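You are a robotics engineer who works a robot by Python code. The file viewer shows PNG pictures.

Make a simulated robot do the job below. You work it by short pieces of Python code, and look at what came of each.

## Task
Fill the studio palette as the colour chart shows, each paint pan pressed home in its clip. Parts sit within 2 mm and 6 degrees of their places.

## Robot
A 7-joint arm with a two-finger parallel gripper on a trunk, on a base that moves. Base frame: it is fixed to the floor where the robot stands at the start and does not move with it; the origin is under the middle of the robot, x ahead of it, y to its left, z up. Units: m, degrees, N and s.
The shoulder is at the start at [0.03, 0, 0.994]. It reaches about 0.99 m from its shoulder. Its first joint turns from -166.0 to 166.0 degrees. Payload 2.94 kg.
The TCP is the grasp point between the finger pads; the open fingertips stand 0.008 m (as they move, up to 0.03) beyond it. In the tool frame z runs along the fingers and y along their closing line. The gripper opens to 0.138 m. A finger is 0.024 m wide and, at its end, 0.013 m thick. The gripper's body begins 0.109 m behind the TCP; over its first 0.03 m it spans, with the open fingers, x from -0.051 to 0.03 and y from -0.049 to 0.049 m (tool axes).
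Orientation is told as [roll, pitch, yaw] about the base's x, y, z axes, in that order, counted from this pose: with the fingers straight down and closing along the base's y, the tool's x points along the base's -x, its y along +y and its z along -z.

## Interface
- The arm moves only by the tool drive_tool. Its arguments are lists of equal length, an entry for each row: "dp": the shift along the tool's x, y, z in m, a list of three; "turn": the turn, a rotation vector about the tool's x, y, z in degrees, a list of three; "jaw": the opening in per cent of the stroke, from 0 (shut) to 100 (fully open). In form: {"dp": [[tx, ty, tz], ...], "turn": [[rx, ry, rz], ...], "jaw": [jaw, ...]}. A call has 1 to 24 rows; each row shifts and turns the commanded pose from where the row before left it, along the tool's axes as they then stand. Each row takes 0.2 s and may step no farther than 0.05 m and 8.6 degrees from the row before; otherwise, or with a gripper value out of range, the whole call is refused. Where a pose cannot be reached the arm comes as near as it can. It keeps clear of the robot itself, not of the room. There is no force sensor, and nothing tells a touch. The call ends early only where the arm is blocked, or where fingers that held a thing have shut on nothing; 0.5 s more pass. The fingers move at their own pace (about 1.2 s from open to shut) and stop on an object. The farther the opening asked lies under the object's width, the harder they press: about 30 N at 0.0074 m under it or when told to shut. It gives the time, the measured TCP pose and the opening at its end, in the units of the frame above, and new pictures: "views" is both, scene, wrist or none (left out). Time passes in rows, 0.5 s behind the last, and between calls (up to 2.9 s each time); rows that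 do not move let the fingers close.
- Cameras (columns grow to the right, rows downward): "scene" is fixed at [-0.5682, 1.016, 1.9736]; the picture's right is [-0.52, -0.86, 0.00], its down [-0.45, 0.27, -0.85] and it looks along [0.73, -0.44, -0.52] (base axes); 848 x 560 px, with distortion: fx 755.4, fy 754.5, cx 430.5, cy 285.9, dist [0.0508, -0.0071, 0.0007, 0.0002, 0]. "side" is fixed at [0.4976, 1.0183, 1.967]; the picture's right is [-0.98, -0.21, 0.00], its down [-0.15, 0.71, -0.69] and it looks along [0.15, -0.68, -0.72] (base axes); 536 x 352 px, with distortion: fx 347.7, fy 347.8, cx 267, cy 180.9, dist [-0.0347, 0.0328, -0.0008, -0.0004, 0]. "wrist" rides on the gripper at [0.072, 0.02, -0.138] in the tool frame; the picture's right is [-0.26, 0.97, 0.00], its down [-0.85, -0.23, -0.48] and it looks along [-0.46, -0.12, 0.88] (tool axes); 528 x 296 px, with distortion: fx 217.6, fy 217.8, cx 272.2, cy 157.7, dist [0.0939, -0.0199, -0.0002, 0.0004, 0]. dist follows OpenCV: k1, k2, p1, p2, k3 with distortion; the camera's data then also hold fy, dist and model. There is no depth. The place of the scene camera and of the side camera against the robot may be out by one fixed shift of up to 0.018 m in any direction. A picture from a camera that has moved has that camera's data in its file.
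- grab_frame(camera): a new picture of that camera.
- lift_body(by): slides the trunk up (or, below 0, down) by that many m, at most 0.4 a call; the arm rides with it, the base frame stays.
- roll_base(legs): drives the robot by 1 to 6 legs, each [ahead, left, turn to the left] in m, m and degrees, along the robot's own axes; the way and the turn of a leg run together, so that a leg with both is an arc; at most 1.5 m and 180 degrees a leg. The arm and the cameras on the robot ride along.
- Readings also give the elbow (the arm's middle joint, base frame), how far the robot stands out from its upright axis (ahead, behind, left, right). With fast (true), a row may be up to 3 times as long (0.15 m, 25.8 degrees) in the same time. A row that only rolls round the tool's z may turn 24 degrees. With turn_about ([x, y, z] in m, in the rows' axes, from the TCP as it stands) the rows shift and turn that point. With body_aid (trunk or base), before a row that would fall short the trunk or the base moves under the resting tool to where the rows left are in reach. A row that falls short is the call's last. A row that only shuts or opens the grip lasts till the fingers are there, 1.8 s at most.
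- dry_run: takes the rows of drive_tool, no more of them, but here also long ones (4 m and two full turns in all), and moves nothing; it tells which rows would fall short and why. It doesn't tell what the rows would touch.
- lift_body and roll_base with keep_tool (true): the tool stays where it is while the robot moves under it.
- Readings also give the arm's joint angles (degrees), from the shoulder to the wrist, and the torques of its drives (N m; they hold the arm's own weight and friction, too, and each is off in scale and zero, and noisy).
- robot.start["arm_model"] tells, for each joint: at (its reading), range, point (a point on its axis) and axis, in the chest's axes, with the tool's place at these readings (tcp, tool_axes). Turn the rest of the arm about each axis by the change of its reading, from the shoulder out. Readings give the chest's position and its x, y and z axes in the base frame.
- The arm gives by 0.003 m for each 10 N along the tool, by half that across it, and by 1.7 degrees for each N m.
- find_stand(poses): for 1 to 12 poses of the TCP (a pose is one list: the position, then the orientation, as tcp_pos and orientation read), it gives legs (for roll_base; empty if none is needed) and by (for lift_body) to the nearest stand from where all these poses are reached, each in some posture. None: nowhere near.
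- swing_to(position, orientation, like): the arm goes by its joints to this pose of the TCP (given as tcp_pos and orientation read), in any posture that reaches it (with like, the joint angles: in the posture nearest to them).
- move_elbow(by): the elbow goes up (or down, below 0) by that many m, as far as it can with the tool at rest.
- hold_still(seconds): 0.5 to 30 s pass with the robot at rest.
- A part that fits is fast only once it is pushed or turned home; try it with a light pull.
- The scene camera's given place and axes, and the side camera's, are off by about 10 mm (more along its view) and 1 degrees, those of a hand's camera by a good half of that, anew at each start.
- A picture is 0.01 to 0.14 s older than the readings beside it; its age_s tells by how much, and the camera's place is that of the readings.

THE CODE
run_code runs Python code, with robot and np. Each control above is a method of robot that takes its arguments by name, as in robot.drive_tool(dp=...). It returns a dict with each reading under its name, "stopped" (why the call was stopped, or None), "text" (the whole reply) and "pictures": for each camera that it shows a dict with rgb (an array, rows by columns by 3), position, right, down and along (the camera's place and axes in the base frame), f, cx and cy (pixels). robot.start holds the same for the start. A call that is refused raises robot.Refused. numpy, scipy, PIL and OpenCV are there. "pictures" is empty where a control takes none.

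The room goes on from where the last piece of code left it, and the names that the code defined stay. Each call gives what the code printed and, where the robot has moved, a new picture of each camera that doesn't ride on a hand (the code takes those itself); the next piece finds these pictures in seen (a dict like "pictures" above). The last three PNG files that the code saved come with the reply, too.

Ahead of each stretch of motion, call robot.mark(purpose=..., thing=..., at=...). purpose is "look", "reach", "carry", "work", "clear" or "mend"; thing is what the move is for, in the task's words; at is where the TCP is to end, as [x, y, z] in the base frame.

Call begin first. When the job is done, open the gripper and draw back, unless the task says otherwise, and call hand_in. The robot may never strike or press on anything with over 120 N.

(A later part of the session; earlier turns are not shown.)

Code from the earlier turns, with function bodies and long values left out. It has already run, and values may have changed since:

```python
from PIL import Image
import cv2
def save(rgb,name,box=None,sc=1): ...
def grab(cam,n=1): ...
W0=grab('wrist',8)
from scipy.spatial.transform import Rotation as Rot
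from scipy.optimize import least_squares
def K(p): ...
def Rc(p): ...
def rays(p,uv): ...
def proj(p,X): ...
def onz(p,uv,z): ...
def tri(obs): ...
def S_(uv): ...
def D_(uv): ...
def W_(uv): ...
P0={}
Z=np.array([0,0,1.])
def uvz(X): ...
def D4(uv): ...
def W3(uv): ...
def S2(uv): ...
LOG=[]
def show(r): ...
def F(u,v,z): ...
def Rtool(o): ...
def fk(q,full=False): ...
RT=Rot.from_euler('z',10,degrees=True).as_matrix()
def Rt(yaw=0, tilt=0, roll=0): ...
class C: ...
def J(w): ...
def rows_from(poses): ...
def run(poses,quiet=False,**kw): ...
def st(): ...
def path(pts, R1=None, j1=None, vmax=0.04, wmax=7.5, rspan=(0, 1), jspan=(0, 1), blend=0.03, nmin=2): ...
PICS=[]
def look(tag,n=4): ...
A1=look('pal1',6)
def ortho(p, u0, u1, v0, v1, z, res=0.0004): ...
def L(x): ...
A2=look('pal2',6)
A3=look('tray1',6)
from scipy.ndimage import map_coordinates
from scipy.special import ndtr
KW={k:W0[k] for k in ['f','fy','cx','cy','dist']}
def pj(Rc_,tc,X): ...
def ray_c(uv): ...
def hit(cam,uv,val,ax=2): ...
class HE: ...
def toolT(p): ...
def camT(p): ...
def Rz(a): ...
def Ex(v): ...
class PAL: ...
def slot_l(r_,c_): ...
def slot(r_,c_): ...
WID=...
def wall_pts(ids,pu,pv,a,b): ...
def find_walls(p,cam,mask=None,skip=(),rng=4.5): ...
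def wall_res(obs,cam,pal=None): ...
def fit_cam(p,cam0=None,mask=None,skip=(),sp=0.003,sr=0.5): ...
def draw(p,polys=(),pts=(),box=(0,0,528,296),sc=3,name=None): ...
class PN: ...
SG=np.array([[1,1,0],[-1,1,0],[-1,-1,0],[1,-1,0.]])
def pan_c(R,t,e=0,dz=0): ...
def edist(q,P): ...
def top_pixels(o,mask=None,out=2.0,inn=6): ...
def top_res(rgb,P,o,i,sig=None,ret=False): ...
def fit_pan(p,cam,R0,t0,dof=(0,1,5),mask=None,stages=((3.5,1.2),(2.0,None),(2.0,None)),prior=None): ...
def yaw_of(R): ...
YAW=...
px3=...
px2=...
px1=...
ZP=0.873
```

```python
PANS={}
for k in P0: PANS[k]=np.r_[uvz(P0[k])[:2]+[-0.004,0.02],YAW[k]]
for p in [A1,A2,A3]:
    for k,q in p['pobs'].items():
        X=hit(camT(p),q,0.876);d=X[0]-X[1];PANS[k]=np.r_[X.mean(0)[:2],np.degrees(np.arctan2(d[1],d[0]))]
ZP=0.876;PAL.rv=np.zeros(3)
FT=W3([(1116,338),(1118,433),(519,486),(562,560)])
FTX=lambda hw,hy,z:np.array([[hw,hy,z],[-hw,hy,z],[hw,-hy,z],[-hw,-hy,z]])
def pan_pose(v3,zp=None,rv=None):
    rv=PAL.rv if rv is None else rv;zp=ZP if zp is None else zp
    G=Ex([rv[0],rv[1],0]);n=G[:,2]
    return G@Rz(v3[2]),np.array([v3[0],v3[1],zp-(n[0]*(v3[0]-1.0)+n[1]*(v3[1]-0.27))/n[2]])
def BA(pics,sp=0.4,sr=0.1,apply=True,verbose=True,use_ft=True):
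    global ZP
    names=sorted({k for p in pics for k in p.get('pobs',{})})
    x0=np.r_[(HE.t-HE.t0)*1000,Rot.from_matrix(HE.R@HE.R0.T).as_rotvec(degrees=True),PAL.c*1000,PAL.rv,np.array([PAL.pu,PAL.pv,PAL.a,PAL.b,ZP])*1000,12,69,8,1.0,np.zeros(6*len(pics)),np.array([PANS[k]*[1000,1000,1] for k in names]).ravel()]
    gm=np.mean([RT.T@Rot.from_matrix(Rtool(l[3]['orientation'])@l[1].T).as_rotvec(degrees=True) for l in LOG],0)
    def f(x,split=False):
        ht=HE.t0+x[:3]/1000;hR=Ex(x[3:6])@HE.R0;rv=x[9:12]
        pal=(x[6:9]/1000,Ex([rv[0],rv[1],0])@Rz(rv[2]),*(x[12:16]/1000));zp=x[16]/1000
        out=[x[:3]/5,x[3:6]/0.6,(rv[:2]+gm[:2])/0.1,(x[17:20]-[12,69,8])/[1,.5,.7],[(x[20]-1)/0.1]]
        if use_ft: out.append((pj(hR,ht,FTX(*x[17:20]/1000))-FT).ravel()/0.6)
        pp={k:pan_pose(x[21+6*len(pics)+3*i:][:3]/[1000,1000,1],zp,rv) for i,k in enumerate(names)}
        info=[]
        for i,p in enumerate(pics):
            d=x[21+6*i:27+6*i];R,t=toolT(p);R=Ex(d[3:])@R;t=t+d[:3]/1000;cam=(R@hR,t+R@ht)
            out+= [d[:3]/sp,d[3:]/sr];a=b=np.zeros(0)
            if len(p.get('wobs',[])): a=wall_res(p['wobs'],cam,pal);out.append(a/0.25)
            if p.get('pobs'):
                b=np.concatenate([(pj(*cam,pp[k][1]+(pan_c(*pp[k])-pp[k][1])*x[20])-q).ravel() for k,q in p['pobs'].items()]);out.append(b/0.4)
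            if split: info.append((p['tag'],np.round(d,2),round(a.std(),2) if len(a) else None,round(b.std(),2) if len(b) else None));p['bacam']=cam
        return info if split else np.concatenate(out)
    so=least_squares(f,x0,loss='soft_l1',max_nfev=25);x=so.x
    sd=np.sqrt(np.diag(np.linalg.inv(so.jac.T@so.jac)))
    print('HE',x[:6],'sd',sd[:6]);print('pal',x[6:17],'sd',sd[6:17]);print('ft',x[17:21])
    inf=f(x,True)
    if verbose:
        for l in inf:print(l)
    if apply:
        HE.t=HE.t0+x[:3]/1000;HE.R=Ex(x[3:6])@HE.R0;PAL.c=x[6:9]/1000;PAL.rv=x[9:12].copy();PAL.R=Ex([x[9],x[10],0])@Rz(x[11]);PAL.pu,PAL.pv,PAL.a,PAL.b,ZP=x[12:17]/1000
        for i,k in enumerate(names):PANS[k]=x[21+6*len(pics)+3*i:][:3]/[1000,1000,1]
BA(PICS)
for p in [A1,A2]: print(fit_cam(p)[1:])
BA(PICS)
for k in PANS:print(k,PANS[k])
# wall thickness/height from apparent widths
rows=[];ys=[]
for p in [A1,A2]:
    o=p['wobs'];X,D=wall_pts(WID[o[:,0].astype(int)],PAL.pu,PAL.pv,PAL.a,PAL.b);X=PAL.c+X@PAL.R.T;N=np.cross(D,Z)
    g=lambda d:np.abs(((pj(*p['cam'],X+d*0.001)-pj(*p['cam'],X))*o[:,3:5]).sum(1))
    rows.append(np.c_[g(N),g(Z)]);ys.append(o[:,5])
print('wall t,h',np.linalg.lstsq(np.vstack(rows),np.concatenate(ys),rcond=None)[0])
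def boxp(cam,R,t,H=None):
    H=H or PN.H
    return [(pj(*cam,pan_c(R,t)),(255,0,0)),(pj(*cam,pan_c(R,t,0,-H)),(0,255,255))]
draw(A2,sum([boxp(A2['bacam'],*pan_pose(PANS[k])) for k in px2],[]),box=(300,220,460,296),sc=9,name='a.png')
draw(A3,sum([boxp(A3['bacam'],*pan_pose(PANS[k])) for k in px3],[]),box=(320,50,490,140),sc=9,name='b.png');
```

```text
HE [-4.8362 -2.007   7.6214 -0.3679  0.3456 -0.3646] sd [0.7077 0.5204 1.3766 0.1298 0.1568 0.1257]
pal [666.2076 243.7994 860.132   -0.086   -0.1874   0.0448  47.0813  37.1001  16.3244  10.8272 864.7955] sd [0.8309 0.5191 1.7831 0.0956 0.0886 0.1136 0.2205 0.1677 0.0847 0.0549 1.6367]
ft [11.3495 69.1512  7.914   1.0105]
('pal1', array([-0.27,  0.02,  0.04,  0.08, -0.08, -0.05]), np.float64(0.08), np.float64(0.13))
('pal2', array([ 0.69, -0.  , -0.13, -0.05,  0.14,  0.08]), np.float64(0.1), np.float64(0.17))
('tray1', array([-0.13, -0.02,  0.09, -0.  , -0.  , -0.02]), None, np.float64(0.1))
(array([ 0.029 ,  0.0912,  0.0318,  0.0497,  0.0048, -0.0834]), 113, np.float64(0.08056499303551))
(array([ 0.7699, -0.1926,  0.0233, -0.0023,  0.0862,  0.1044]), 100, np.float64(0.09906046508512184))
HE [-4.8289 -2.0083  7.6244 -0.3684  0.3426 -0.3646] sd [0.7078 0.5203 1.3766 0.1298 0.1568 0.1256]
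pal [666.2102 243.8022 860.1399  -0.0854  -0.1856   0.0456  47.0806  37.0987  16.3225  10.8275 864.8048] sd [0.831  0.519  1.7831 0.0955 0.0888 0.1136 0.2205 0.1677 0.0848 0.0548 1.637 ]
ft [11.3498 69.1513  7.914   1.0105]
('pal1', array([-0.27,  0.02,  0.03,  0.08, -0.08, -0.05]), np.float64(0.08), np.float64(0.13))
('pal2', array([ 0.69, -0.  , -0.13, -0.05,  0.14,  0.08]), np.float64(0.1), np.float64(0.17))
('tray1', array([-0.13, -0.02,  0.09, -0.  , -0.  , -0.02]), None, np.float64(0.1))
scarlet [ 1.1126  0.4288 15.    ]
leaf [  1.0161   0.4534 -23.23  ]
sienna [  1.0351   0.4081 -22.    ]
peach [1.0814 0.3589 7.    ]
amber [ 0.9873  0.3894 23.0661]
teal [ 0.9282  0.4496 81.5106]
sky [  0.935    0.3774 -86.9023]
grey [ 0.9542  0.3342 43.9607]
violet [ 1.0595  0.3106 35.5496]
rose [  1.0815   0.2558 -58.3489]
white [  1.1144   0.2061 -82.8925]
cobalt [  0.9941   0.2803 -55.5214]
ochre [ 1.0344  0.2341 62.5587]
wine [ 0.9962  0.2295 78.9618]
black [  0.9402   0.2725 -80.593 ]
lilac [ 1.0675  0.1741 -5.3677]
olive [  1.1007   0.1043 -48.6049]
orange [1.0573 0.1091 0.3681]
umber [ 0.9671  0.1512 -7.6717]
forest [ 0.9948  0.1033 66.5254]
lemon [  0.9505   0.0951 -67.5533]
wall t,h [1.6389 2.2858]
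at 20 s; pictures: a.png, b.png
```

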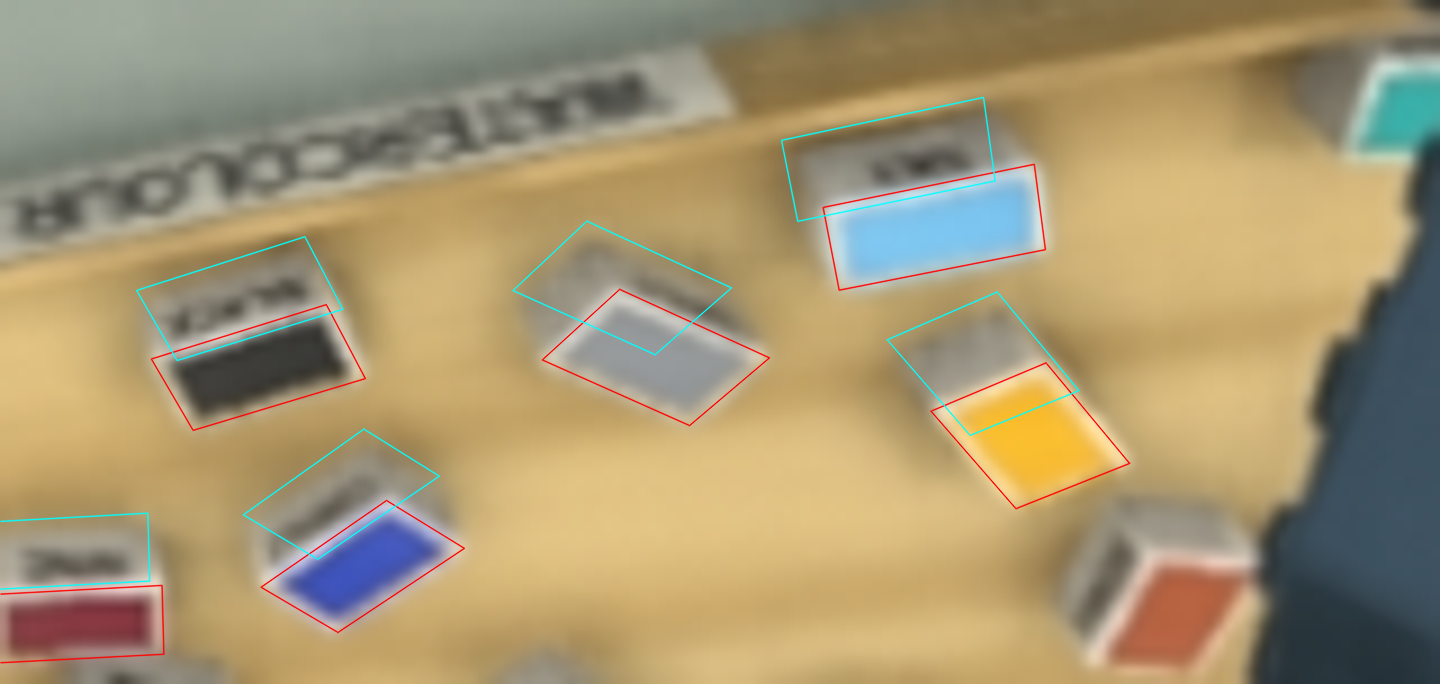

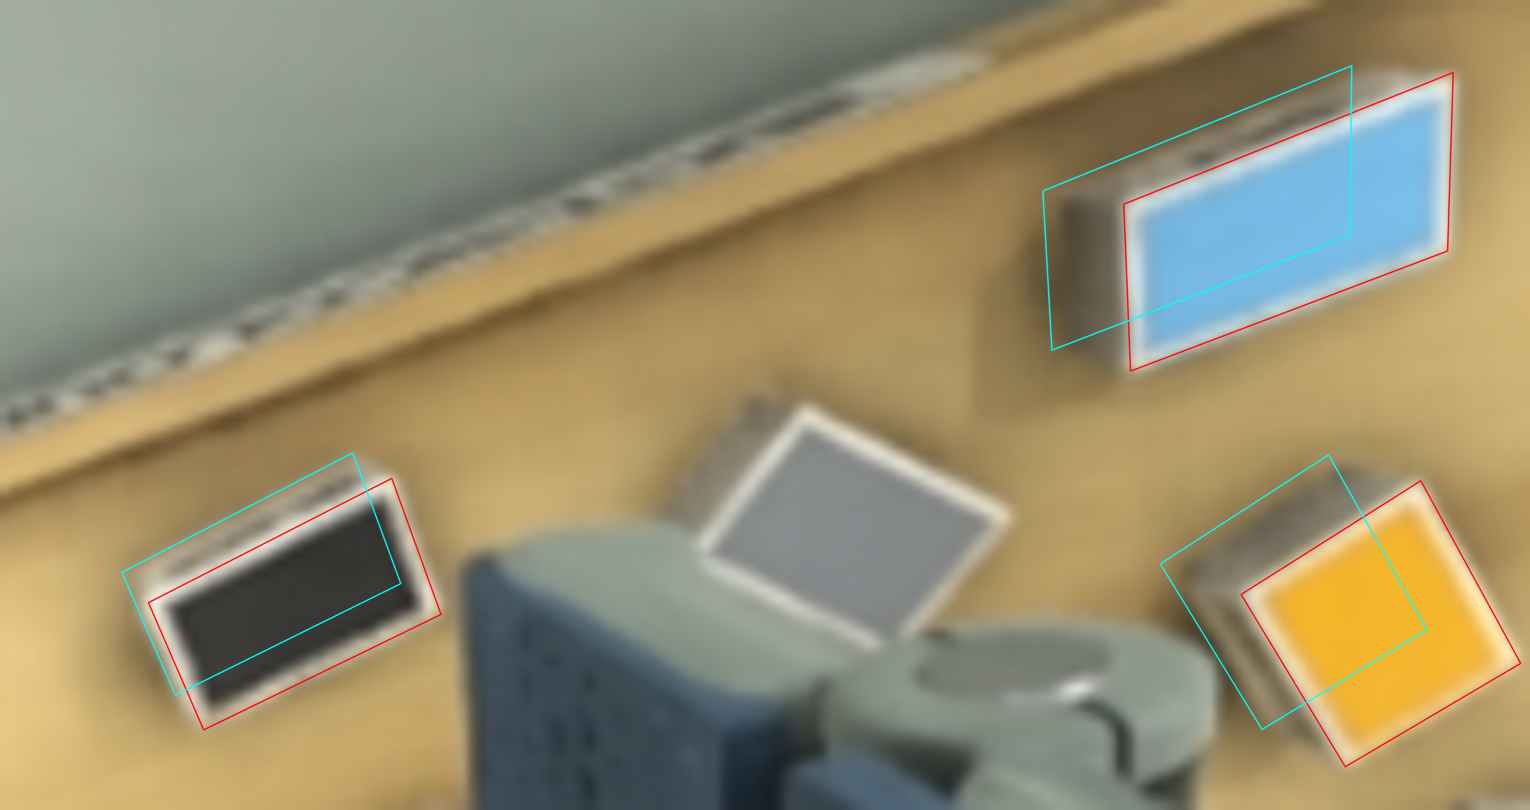

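```python
def G(): return Ex([PAL.rv[0],PAL.rv[1],0])
def RtT(yaw=0,tilt=0,roll=0): return G()@Rot.from_euler('ZYX',[yaw,-tilt,roll],degrees=True).as_matrix()@np.diag([-1.,1,-1])
def B(x): return RT@np.array(x)
u,v,y=PANS['umber']
robot.mark(purpose='reach',thing='umber paint pan',at=L(B([u,v,0.889])))
run(path([B([u,v,0.925]),B([u,v,0.908])],B(RtT(y)),J(0.032),vmax=0.02,jspan=(0,0.7)))
A4=look('h_umber',6)
R,t,x,e,col=fit_pan(A4,camT(A4),*pan_pose(PANS['umber']));print(t,x,e)
draw(A4,boxp(camT(A4),R,t,0.01),name='a.png');draw(A4,box=(200,90,340,190),sc=10,name='b.png');
```

```text
t 22.1 cmd [0.9671 0.1512 0.908 ] err mm [1.5 2.  0.3] deg [ 0.06 -0.01  0.27] w 0.0324 q [30.4, 75.1, 58.8, 50.2, -58.0, 77.1, 19.4] tq [-0.16, -23.71, 6.22, -4.44, -0.15, -0.07, 0.06] chest z 1.1645 []
[0.9652 0.1516 0.8649] [-1.9035  0.1753  0.2246] 16.685701783755157
at 22 s; pictures: scene, side, a.png, b.png
```

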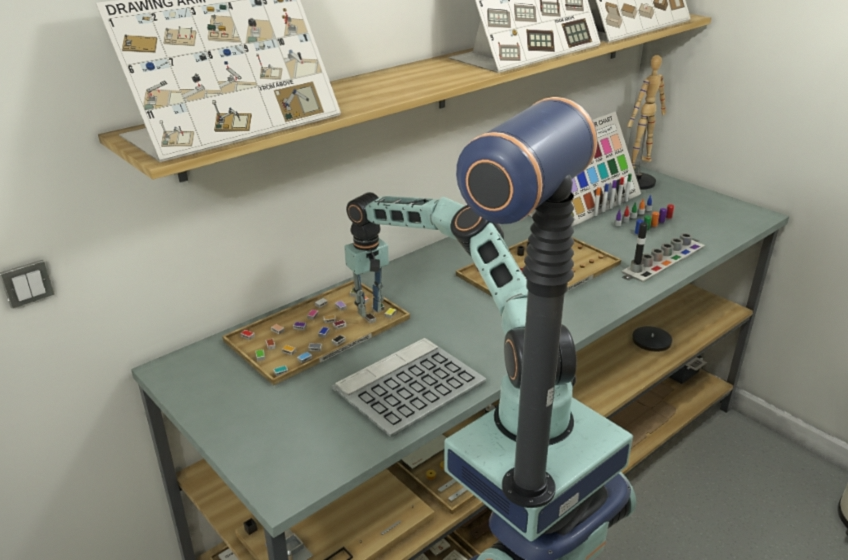

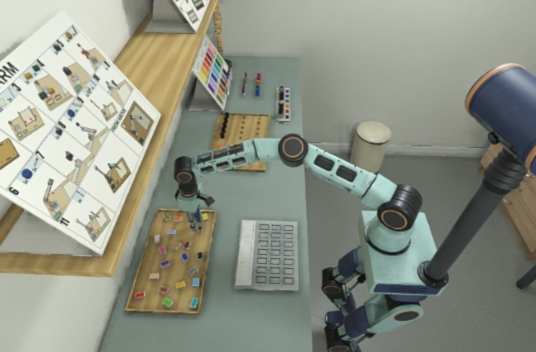

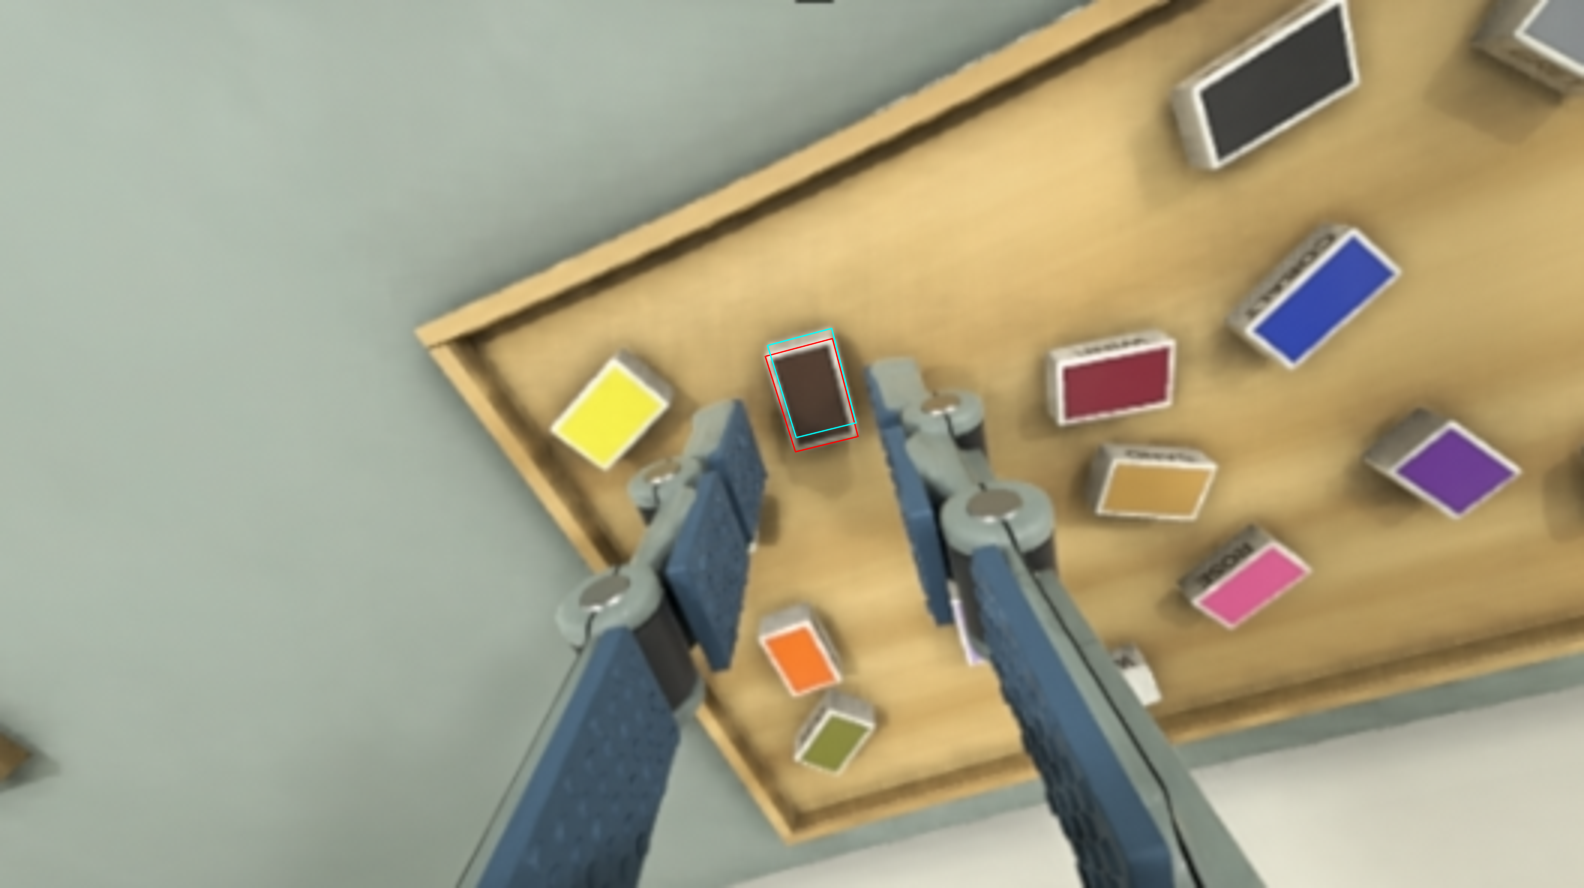

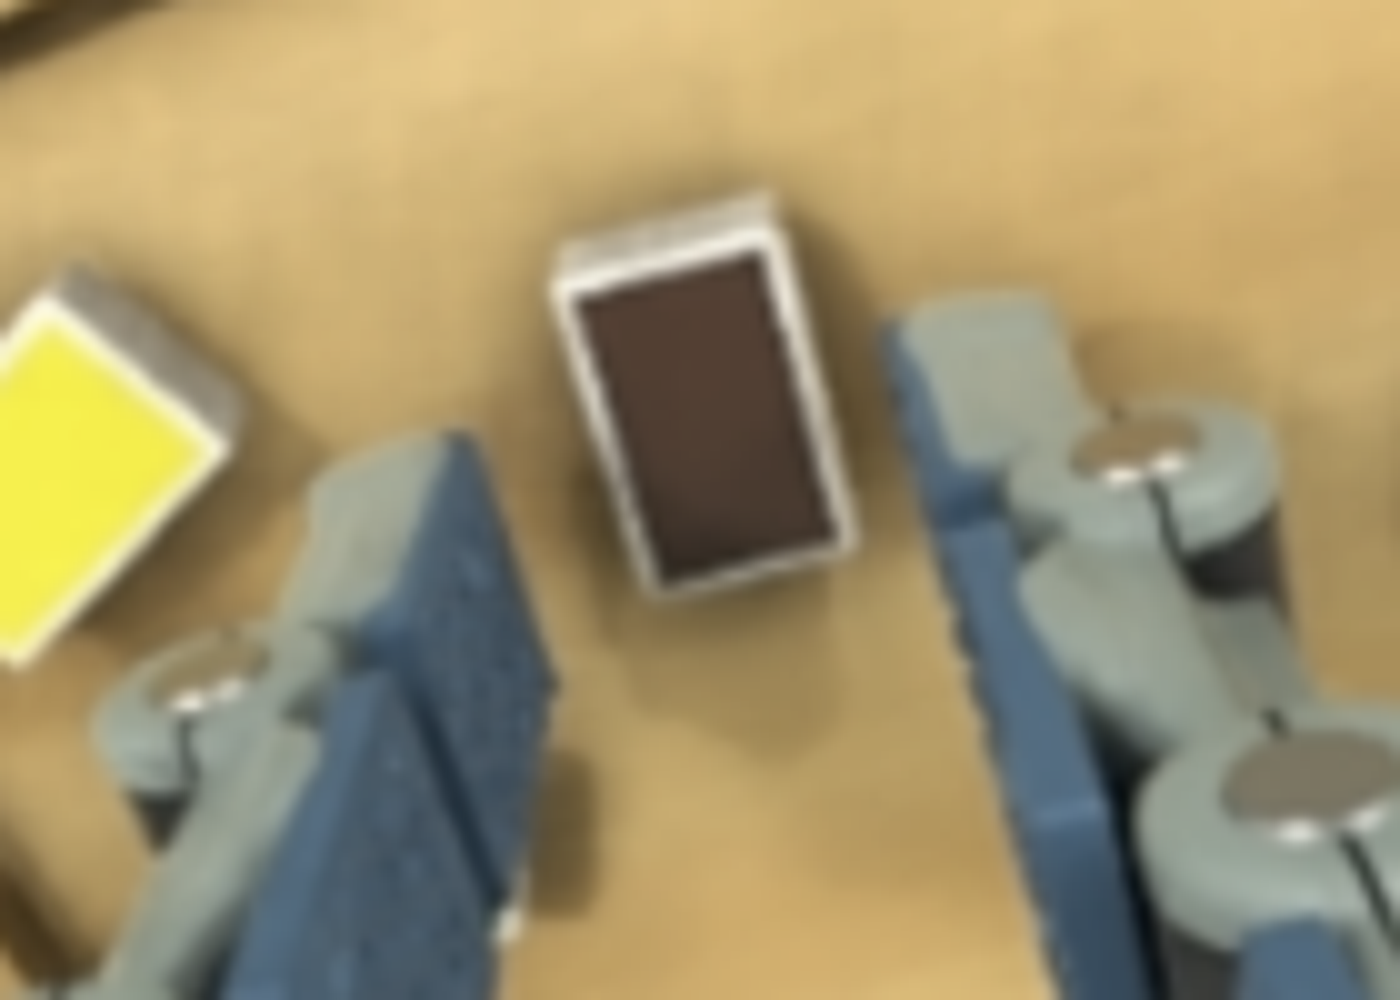

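```python
PN.H=0.010;PN.dz=0.0005
def top_res(rgb,P,o,i,sig=None,ret=False):
    sig=sig or PN.sig
    do,al=edist(o,P);di,_=edist(i,P)
    co=ndtr(do/sig);ci=ndtr(di/sig).prod(1);cp=co.prod(1)
    w=(1-co)+1e-9;w=w/w.sum(1)[:,None]*(1-cp)[:,None];al=al-.5
    rim=cp-ci;b=np.c_[al[:,0],al[:,1],al[:,0]**2-.1]
    A=np.c_[ci,rim,ci[:,None]*b,rim[:,None]*b,w,w*al,w*al*al];Y=rgb[P[:,1],P[:,0]]
    reg=np.full(A.shape[1],1e-3);reg[5:8]=0.3
    col=np.linalg.solve(A.T@A+np.diag(reg),A.T@Y)
    if ret:return col
    return (A@col-Y).ravel()
def fit_pan(p,cam,R0,t0,dof=(0,1,5),mask=None,stages=((3.5,1.2),(2.0,None),(2.0,None)),prior=None):
    x=np.zeros(len(dof))
    def pose(x):
        y=np.zeros(6);y[list(dof)]=x;return R0@Ex(y[3:]),t0+R0@y[:3]/1000
    def cs(x):
        R,t=pose(x);return pj(*cam,pan_c(R,t)),pj(*cam,pan_c(R,t,PN.e,PN.dz))
    for out,sig in stages:
        P=top_pixels(cs(x)[0],mask,out)
        f=lambda x:np.r_[top_res(p['rgb'],P,*cs(x),sig)/8,(x/prior*3 if prior is not None else [])]
        so=least_squares(f,x,loss='soft_l1',max_nfev=30);x=so.x
    rs=top_res(p['rgb'],P,*cs(x))
    return (*pose(x),x,np.sqrt(np.mean(rs**2)),top_res(p['rgb'],P,*cs(x),ret=True)[:2])
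def obs_pans(p,names,cam=None,dof=(0,1,5),mask=None,maxe=14):
    cam=cam or p.get('bacam') or camT(p);p['pobs']={}
    for k in names:
        R,t,x,e,col=fit_pan(p,cam,*pan_pose(PANS[k]),dof=dof,mask=mask)
        if e<maxe: p['pobs'][k]=pj(*cam,pan_c(R,t))
        else: print('bad fit',p['tag'],k,x,e)
n4=['umber','lemon','black','wine','cobalt','ochre','violet','rose','orange','olive']
obs_pans(A4,n4);BA(PICS)
# shape calibration
items=[(A4,k) for k in ['umber','black','wine','cobalt','violet','orange']]
base=[]
for p,k in items:
    R,t,x,e,col=fit_pan(p,p['bacam'],*pan_pose(PANS[k]));base.append((R,t,top_pixels(pj(*p['bacam'],pan_c(R,t)))))
def fs(x):
    PN.L,PN.W,PN.e,PN.dz=x[:4]/1000;out=[]
    for i,((p,k),(R,t,P)) in enumerate(zip(items,base)):
        d=x[5+3*i:8+3*i];R=R@Rz(d[2]);t=t+[d[0]/1000,d[1]/1000,0]
        out.append(top_res(p['rgb'],P,pj(*p['bacam'],pan_c(R,t)),pj(*p['bacam'],pan_c(R,t,PN.e,PN.dz)),x[4])/8)
    return np.concatenate(out)
so=least_squares(fs,np.r_[30,19,1.5,.5,.65,np.zeros(18)],loss='soft_l1');print(so.x[:5],np.std(fs(so.x))*8);PN.sig=so.x[4]
c10=lambda q:np.array([200,90])+(np.array(q)+.5)/10-.5
print(hit((HE.R,HE.t),c10([(468,430),(880,320)]),0.01135,0),hit((HE.R,HE.t),c10([(559,682)]),-0.01135,0))
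```

```text
HE [-5.095  -2.037   7.5248 -0.3879  0.4481 -0.3488] sd [0.6868 0.4733 1.3702 0.1218 0.1432 0.1066]
pal [665.7003 243.9787 860.7353  -0.0632  -0.0935   0.0136  46.9552  37.0031  16.279   10.7996 865.123 ] sd [0.7717 0.5137 1.7523 0.0934 0.0971 0.0923 0.2111 0.161  0.0819 0.0531 1.5644]
ft [11.3423 69.1409  7.9216  1.0033]
('pal1', array([-0.2 , -0.02,  0.05,  0.07, -0.08, -0.07]), np.float64(0.08), np.float64(0.16))
('pal2', array([ 0.42,  0.04, -0.16, -0.05,  0.14,  0.07]), np.float64(0.1), np.float64(0.19))
('tray1', array([-1.04,  0.11, -0.24,  0.  ,  0.11, -0.03]), None, np.float64(0.12))
('h_umber', array([ 0.35, -0.13,  0.46, -0.01, -0.11,  0.03]), None, np.float64(0.08))
[30.3316 19.2221  1.4832  0.5257  0.7224] 6.811308218677632
[[ 0.0114 -0.017   0.0304]
 [ 0.0113  0.0163  0.0317]] [[-0.0113 -0.0163  0.0293]]
at 22 s; pictures: none, as the robot has not moved
```

```python
PN.L=0.03025;PN.W=0.0192;PN.e=0.0015;PN.dz=0.0005;PN.sig=0.72
for p in PICS: obs_pans(p,list(p['pobs']))
BA(PICS,sp=0.6)
R,t,x,e,col=fit_pan(A4,camT(A4),*pan_pose(PANS['umber']));print(t,x,e)
TIP=0.030;DEPTH=0.0058
g=t+[0,0,TIP-DEPTH]
ps=path([B(g)],B(RtT(yaw_of(R))),vmax=0.012)
run(ps+[(ps[-1][0],ps[-1][1],0)])
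A5=look('g_umber',6)
R,t,x,e,col=fit_pan(A5,camT(A5),*pan_pose(PANS['umber']));print(t,x,e)
draw(A5,boxp(camT(A5),R,t,0.01),name='a.png');draw(A5,box=(200,90,340,190),sc=10,name='b.png');
```

```text
HE [-4.9534 -2.0643  7.5678 -0.3954  0.3939 -0.3523] sd [0.6898 0.486  1.3733 0.1213 0.1447 0.1217]
pal [666.0085 243.841  860.3198  -0.0763  -0.1314   0.0247  47.0523  37.0708  16.3117  10.8194 865.0715] sd [0.8462 0.5978 1.847  0.0941 0.088  0.1137 0.2379 0.1822 0.0903 0.0586 1.5996]
ft [11.3475 69.1469  7.9196  1.0004]
('pal1', array([-0.27,  0.03,  0.05,  0.05, -0.1 , -0.06]), np.float64(0.08), np.float64(0.07))
('pal2', array([ 0.6 , -0.04, -0.13, -0.04,  0.14,  0.08]), np.float64(0.1), np.float64(0.08))
('tray1', array([-0.95,  0.16, -0.2 ,  0.01,  0.1 , -0.07]), None, np.float64(0.05))
('h_umber', array([ 0.4 , -0.14,  0.3 ,  0.  , -0.09,  0.04]), None, np.float64(0.04))
[0.9648 0.1518 0.8651] [-0.5393  0.0858 -0.1484] 7.288261283806197
t 23.9 cmd [0.9648 0.1518 0.8893] err mm [1.1 1.7 1.3] deg [-0.05 -0.05  0.02] w 0.0194 q [31.0, 76.8, 59.5, 50.9, -59.9, 76.0, 20.4] tq [-0.73, -22.97, 6.57, -4.38, -0.02, 0.02, 0.03] chest z 1.1642 []
[0.9632 0.1517 0.8651] [-2.0447 -0.1561 -0.2315] 8.673087041545648
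at 24 s; pictures: scene, side, a.png, b.png
```

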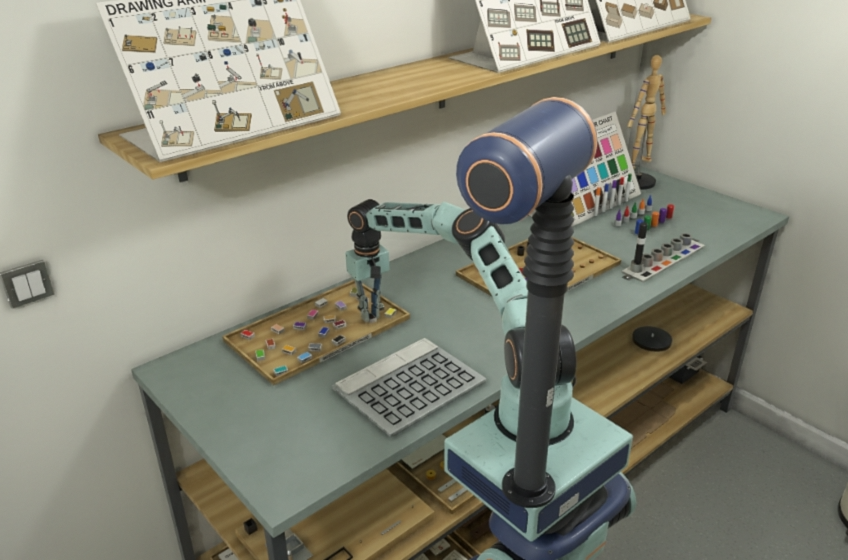

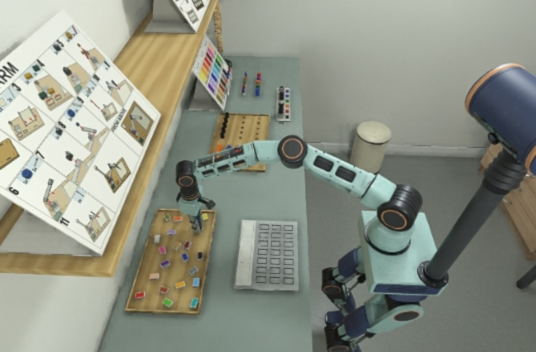

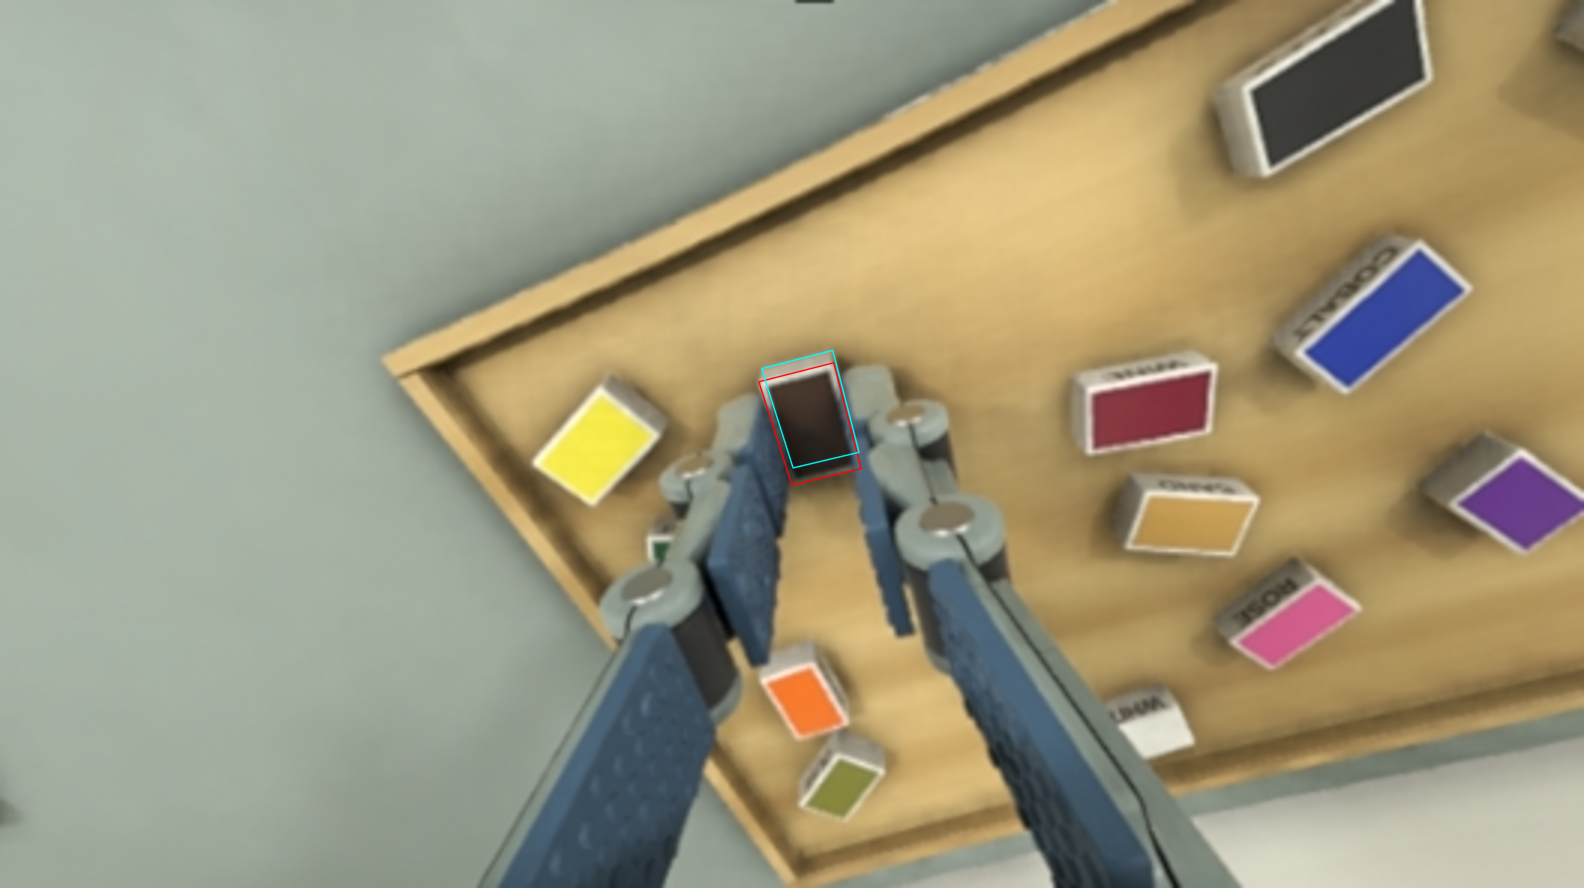

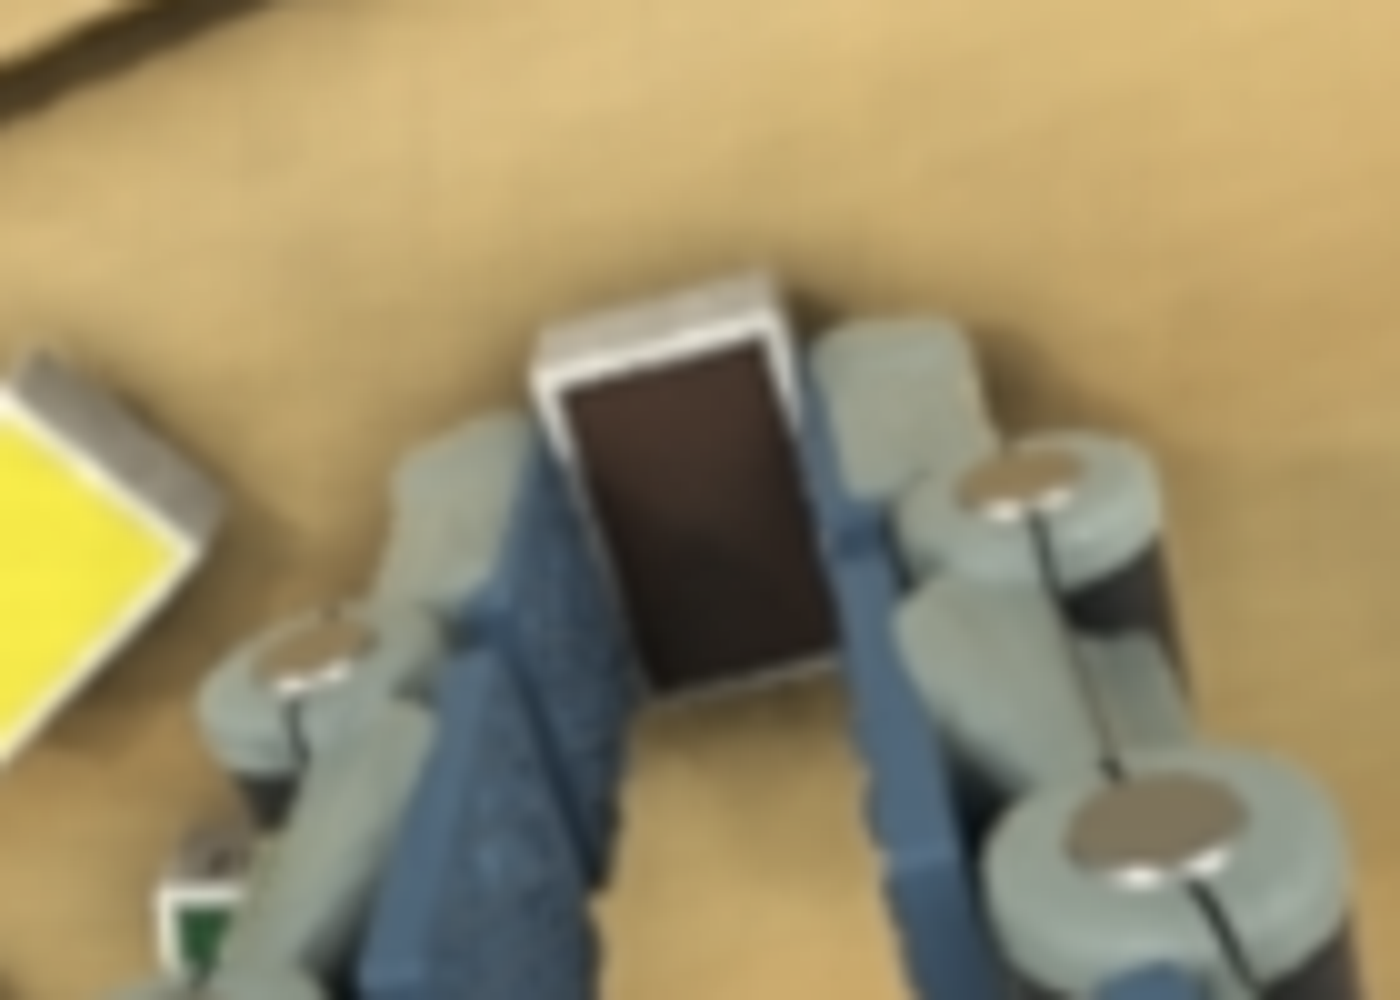

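```python
def polymask(polys,grow=2):
    m=np.zeros((296,528),np.uint8)
    for q in polys: cv2.fillPoly(m,[np.round(W3(q)).astype(np.int32)],1)
    return cv2.dilate(m,np.ones((2*grow+1,2*grow+1),np.uint8))>0
M19=polymask([[(757,392),(718,408),(712,447),(665,470),(660,495),(682,520),(655,560),(600,598),(602,635),(622,650),(478,888),(672,888),(715,740),(742,700),(740,660),(768,662),(790,480)],[(842,370),(888,363),(900,400),(945,410),(958,490),(1002,510),(1008,580),(1240,888),(1055,888),(925,650),(895,635),(855,480)]])
M32=polymask([[(742,398),(692,415),(682,455),(630,480),(630,505),(648,528),(628,566),(558,598),(556,635),(577,655),(455,888),(637,888),(680,735),(705,700),(703,670),(730,670),(768,475)],[(864,365),(912,355),(926,392),(982,400),(990,480),(1052,500),(1056,575),(1268,888),(1082,888),(975,645),(950,620),(932,625),(885,470)]])
def visible(cam,mask,names):
    out=[]
    for k in names:
        R,t=pan_pose(PANS[k])
        if ((t-cam[1])@cam[0])[2]<0.03: continue
        q=pj(*cam,pan_c(R,t,-0.003))
        if q.min()<3 or q[:,0].max()>524 or q[:,1].max()>292: continue
        m=np.zeros((296,528),np.uint8);cv2.fillPoly(m,[np.round(q).astype(np.int32)],1)
        if (mask&(m>0)).any():continue
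        out.append(k)
    return out
LEFT=list(PANS)
def tool_delta_cam(p,x):
    R,t=toolT(p);R=Ex(x[3:])@R;t=t+x[:3]/1000;return (R@HE.R,t+R@HE.t)
def locate(p,mask,names=None,walls=False,skip=(),sp=1.5,sr=0.25,extra=None):
    x=np.zeros(6);cam=tool_delta_cam(p,x)
    names=visible(cam,mask,LEFT if names is None else names)
    obs_pans(p,names,cam)
    for rng in ([4,2.5] if walls else [0]):
        p['wobs']=find_walls(p,cam,mask,skip,rng) if walls else np.zeros((0,6))
        def f(x):
            cam=tool_delta_cam(p,x);o=[x[:3]/sp,x[3:]/sr]
            if len(p['wobs']):o.append(wall_res(p['wobs'],cam)/0.2)
            for k,q in p['pobs'].items():o.append((pj(*cam,pan_c(*pan_pose(PANS[k])))-q).ravel()/0.3)
            return np.concatenate(o)
        x=least_squares(f,x,loss='soft_l1').x;cam=tool_delta_cam(p,x)
    p['cam']=cam;p['x']=x
    print(p['tag'],'tool off cmd',np.round(x,2),'pans',len(p['pobs']),'walls',len(p['wobs']),'rms',round(np.sqrt(np.mean(f(x)[6:]**2)),2))
    return cam
def tool_of(cam):
    R=cam[0]@HE.R.T;return R,cam[1]-R@HE.t
def in_tool(cam,R,t):
    Q,s_=tool_of(cam);return Q.T@R,Q.T@(t-s_)
LEFT.remove('umber')
cam=locate(A5,M19)
R0_,t0_=pan_pose(PANS['umber'])
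print('prior',in_tool(cam,R0_,t0_))
R,t,x,e,col=fit_pan(A5,cam,R0_,t0_,mask=M19);print(x,e,in_tool(cam,R,t)[1])
def nearmask(cam,R,t,keep=0.006):
    Q,s_=tool_of(cam);ax=np.argmax(np.abs(Q[:,0]@R[:,:2]));d=R[:,ax]*np.sign(Q[:,0]@R[:,ax]);h=[PN.L,PN.W][ax]/2
    o=R[:,1-ax];c=t+d*(h-keep)
    q=pj(*cam,[c+o*0.03,c-o*0.03,c-o*0.03+d*0.03,c+o*0.03+d*0.03])
    m=np.zeros((296,528),np.uint8);cv2.fillPoly(m,[np.round(q).astype(np.int32)],1);return m==0
R,t,x,e,col=fit_pan(A5,cam,R0_,t0_,dof=(0,1),mask=nearmask(cam,R0_,t0_));print(x,e,in_tool(cam,R,t)[1])
```

```text
g_umber tool off cmd [ 1.32 -1.5   0.84 -0.02 -0.18 -0.15] pans 6 walls 0 rms 0.41
prior (array([[-1.    ,  0.0053, -0.0032],
       [ 0.0053,  1.    ,  0.    ],
       [ 0.0032, -0.    , -1.    ]]), array([0.0011, 0.0012, 0.025 ]))
[-0.177  -1.5031 -0.2559] 5.71327154895329 [ 0.0013 -0.0003  0.025 ]
[-0.1715 -1.4618] 6.755956698814532 [ 0.0013 -0.0002  0.025 ]
at 24 s; pictures: none, as the robot has not moved
```

```python
CH=[['lemon','amber','orange','scarlet','wine','rose','peach'],['violet','lilac','cobalt','sky','teal','forest','leaf'],['olive','ochre','sienna','umber','grey','black','white']]
SL={k:(r_,c_) for r_,row in enumerate(CH) for c_,k in enumerate(row)}
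DONE=[]
class H: pass
H.R,H.t=in_tool(cam,R0_@Rz(-0.26),t);H.k='umber';H.flip=0
SEAT=0.0086   # seated pan top above the clip's mid height
def seat(k,h=0): return PAL.R@Rz(H.flip),slot(*SL[k])+PAL.R[:,2]*(SEAT+h)
def tool_for(R,t):
    Q=R@H.R.T;return Q,t-Q@H.t
Q,s_=tool_for(*seat('umber',0.0065))
cur=uvz(C.p)
robot.mark(purpose='carry',thing='umber paint pan',at=L(B(tool_for(*seat('umber'))[1])))
run(path([B(cur+[0,0,0.05]),B(s_+[0,0,0.04]),B(s_)],B(Q),rspan=(0.1,0.85)))
A6=look('p_umber',6)
cam=locate(A6,M19,names=[],walls=True)
def pan_err(cam):
    Q,s_=tool_of(cam);R=Q@H.R;t=s_+Q@H.t;Rs,ts=seat(H.k)
    return PAL.R.T@(t-ts)*1000,Rot.from_matrix(R@Rs.T).as_rotvec(degrees=True),R,t
e,er,R,t=pan_err(cam);print(e,er)
R2,t2,x,ee,col=fit_pan(A6,cam,R,t,mask=M19);print(x,ee)
def slotp(cam,k):
    c=slot(*SL[k]);return [(pj(*cam,c+(SG*[PAL.a,PAL.b,0])@PAL.R.T),(0,255,0))]
draw(A6,boxp(cam,R,t),pts=A6['wobs'][:,1:3],name='a.png');draw(A6,boxp(cam,R,t)+slotp(cam,'umber'),box=(200,90,340,190),sc=10,name='b.png');
```

```text
t 26.9 cmd [0.6201 0.2441 0.9003] err mm [ 1.1 -1.   1.5] deg [-0.02 -0.08 -0.08] w 0.0194 q [63.2, 45.4, 68.6, 138.5, -68.2, 45.5, 57.9] tq [-0.45, -11.09, 6.03, -3.19, -0.07, -0.11, 0.05] chest z 1.1644 []
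p_umber tool off cmd [-0.78 -1.32  0.86  0.06 -0.22 -0.3 ] pans 0 walls 64 rms 0.81
[-0.686  -1.2909  7.3517] [ 0.0587 -0.2178 -0.3033]
[ 0.0163 -0.0692 -0.2704] 6.549621040113051
at 27 s; pictures: scene, side, a.png, b.png
```

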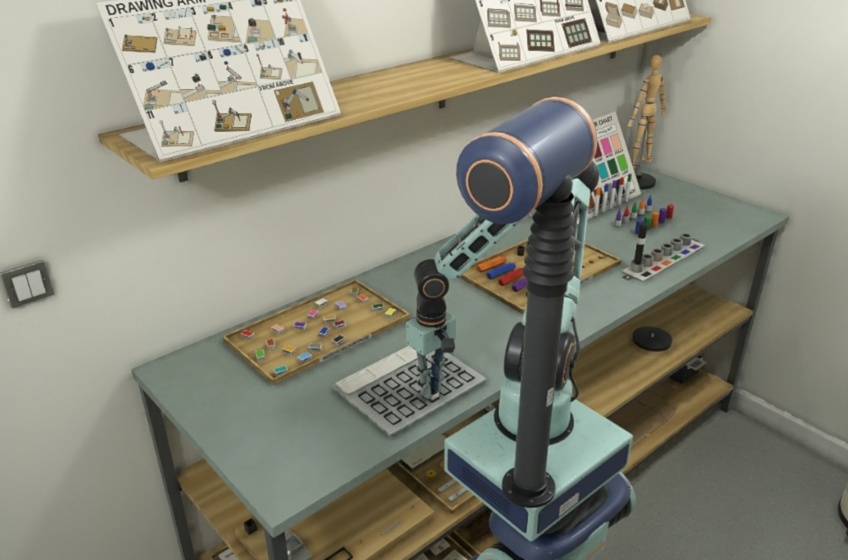

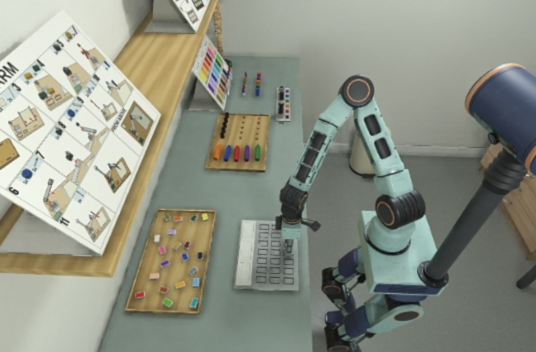

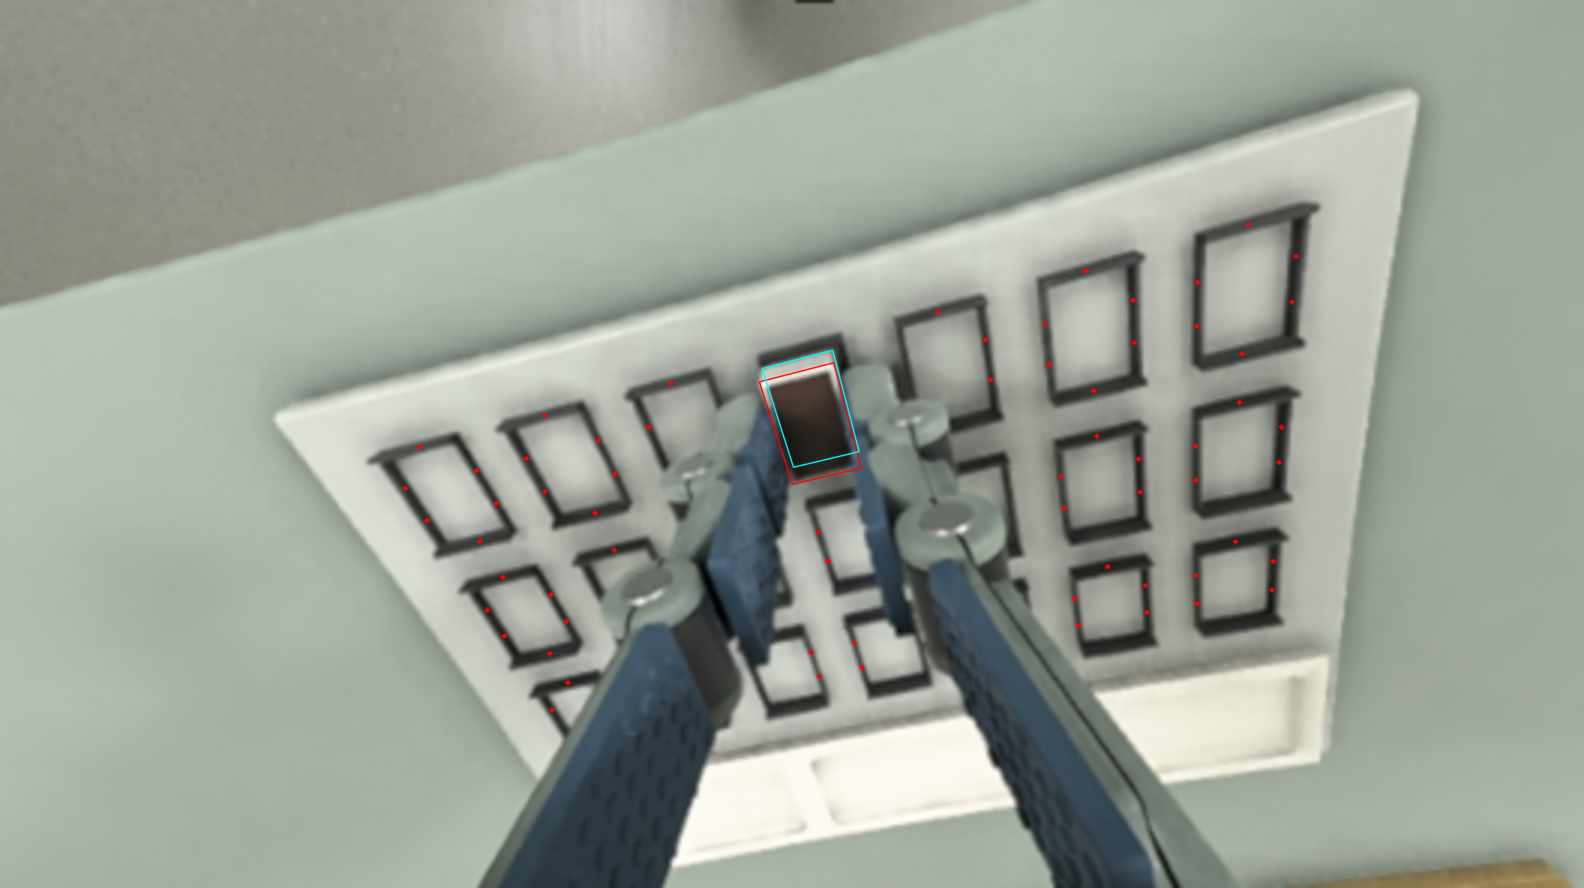

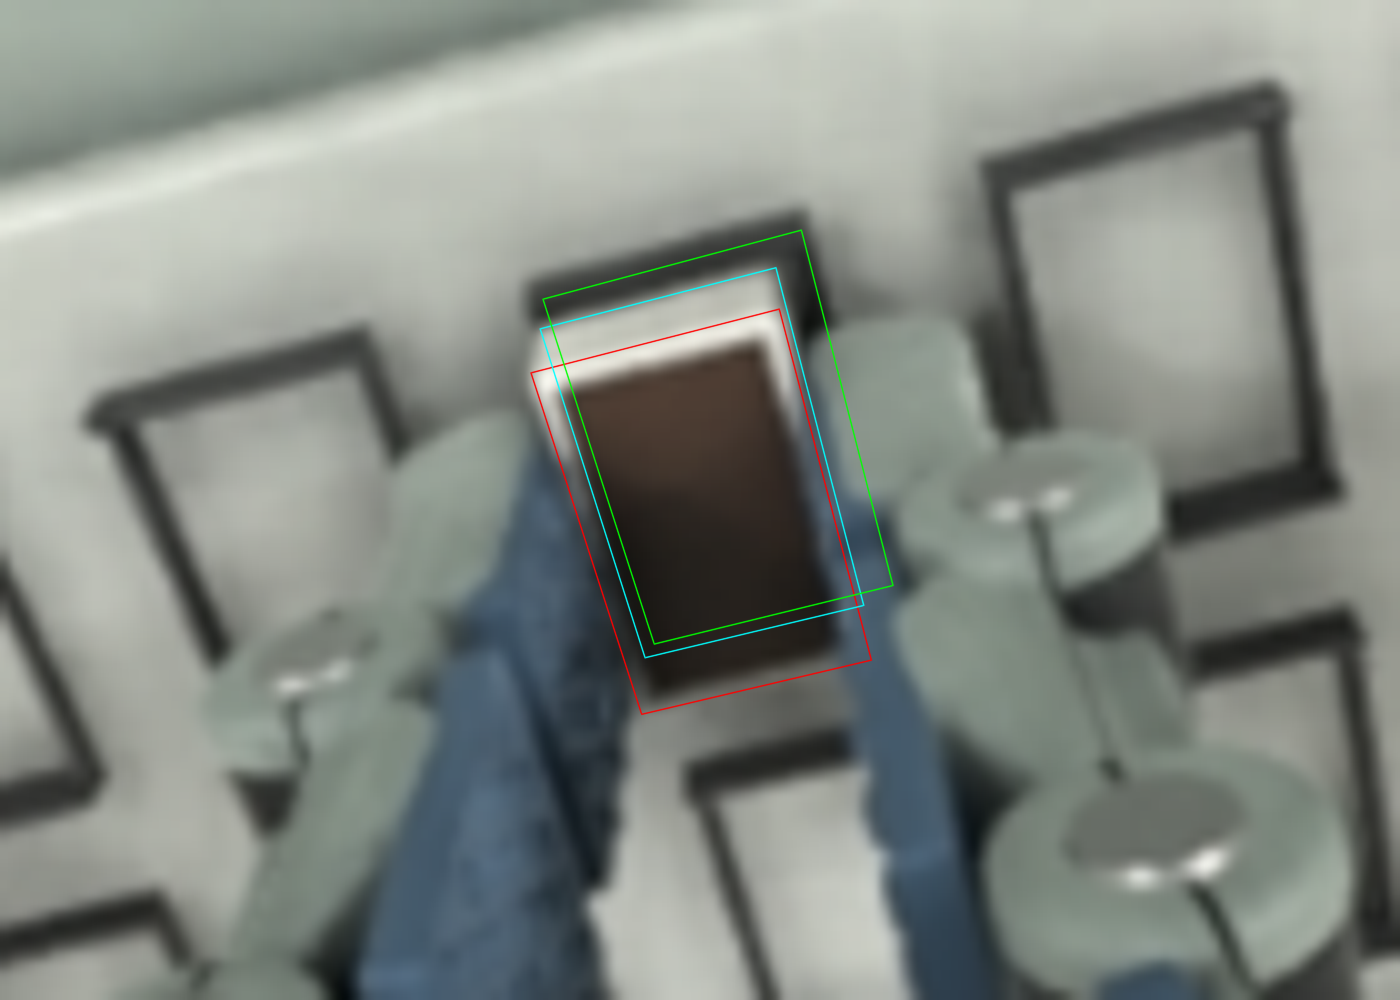

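```python
A6b=look('p_umber2',10);PICS.pop()
draw(A6b,box=(335,60,445,180),sc=9,name='a.png');draw(A6b,box=(115,120,225,230),sc=9,name='b.png');
for ax in [0,1]:
    rows=[];ys=[]
    for p in [A1,A2,A6]:
        o=p['wobs'];o=o[WID[o[:,0].astype(int),4]==ax];X,D=wall_pts(WID[o[:,0].astype(int)],PAL.pu,PAL.pv,PAL.a,PAL.b);X=PAL.c+X@PAL.R.T;N=np.cross(D,Z)
        g=lambda d:np.abs(((pj(*p['cam'],X+d*0.001)-pj(*p['cam'],X))*o[:,3:5]).sum(1))
        rows.append(np.c_[g(N),g(Z)]);ys.append(o[:,5])
    print(ax,'wall t,h',np.linalg.lstsq(np.vstack(rows),np.concatenate(ys),rcond=None)[0])
locate(A6b,M19,names=[],walls=True);
```

```text
0 wall t,h [1.5071 2.2172]
1 wall t,h [1.3873 4.5821]
p_umber2 tool off cmd [-0.78 -1.32  0.86  0.06 -0.22 -0.3 ] pans 0 walls 64 rms 0.8
at 27 s; pictures: a.png, b.png
```

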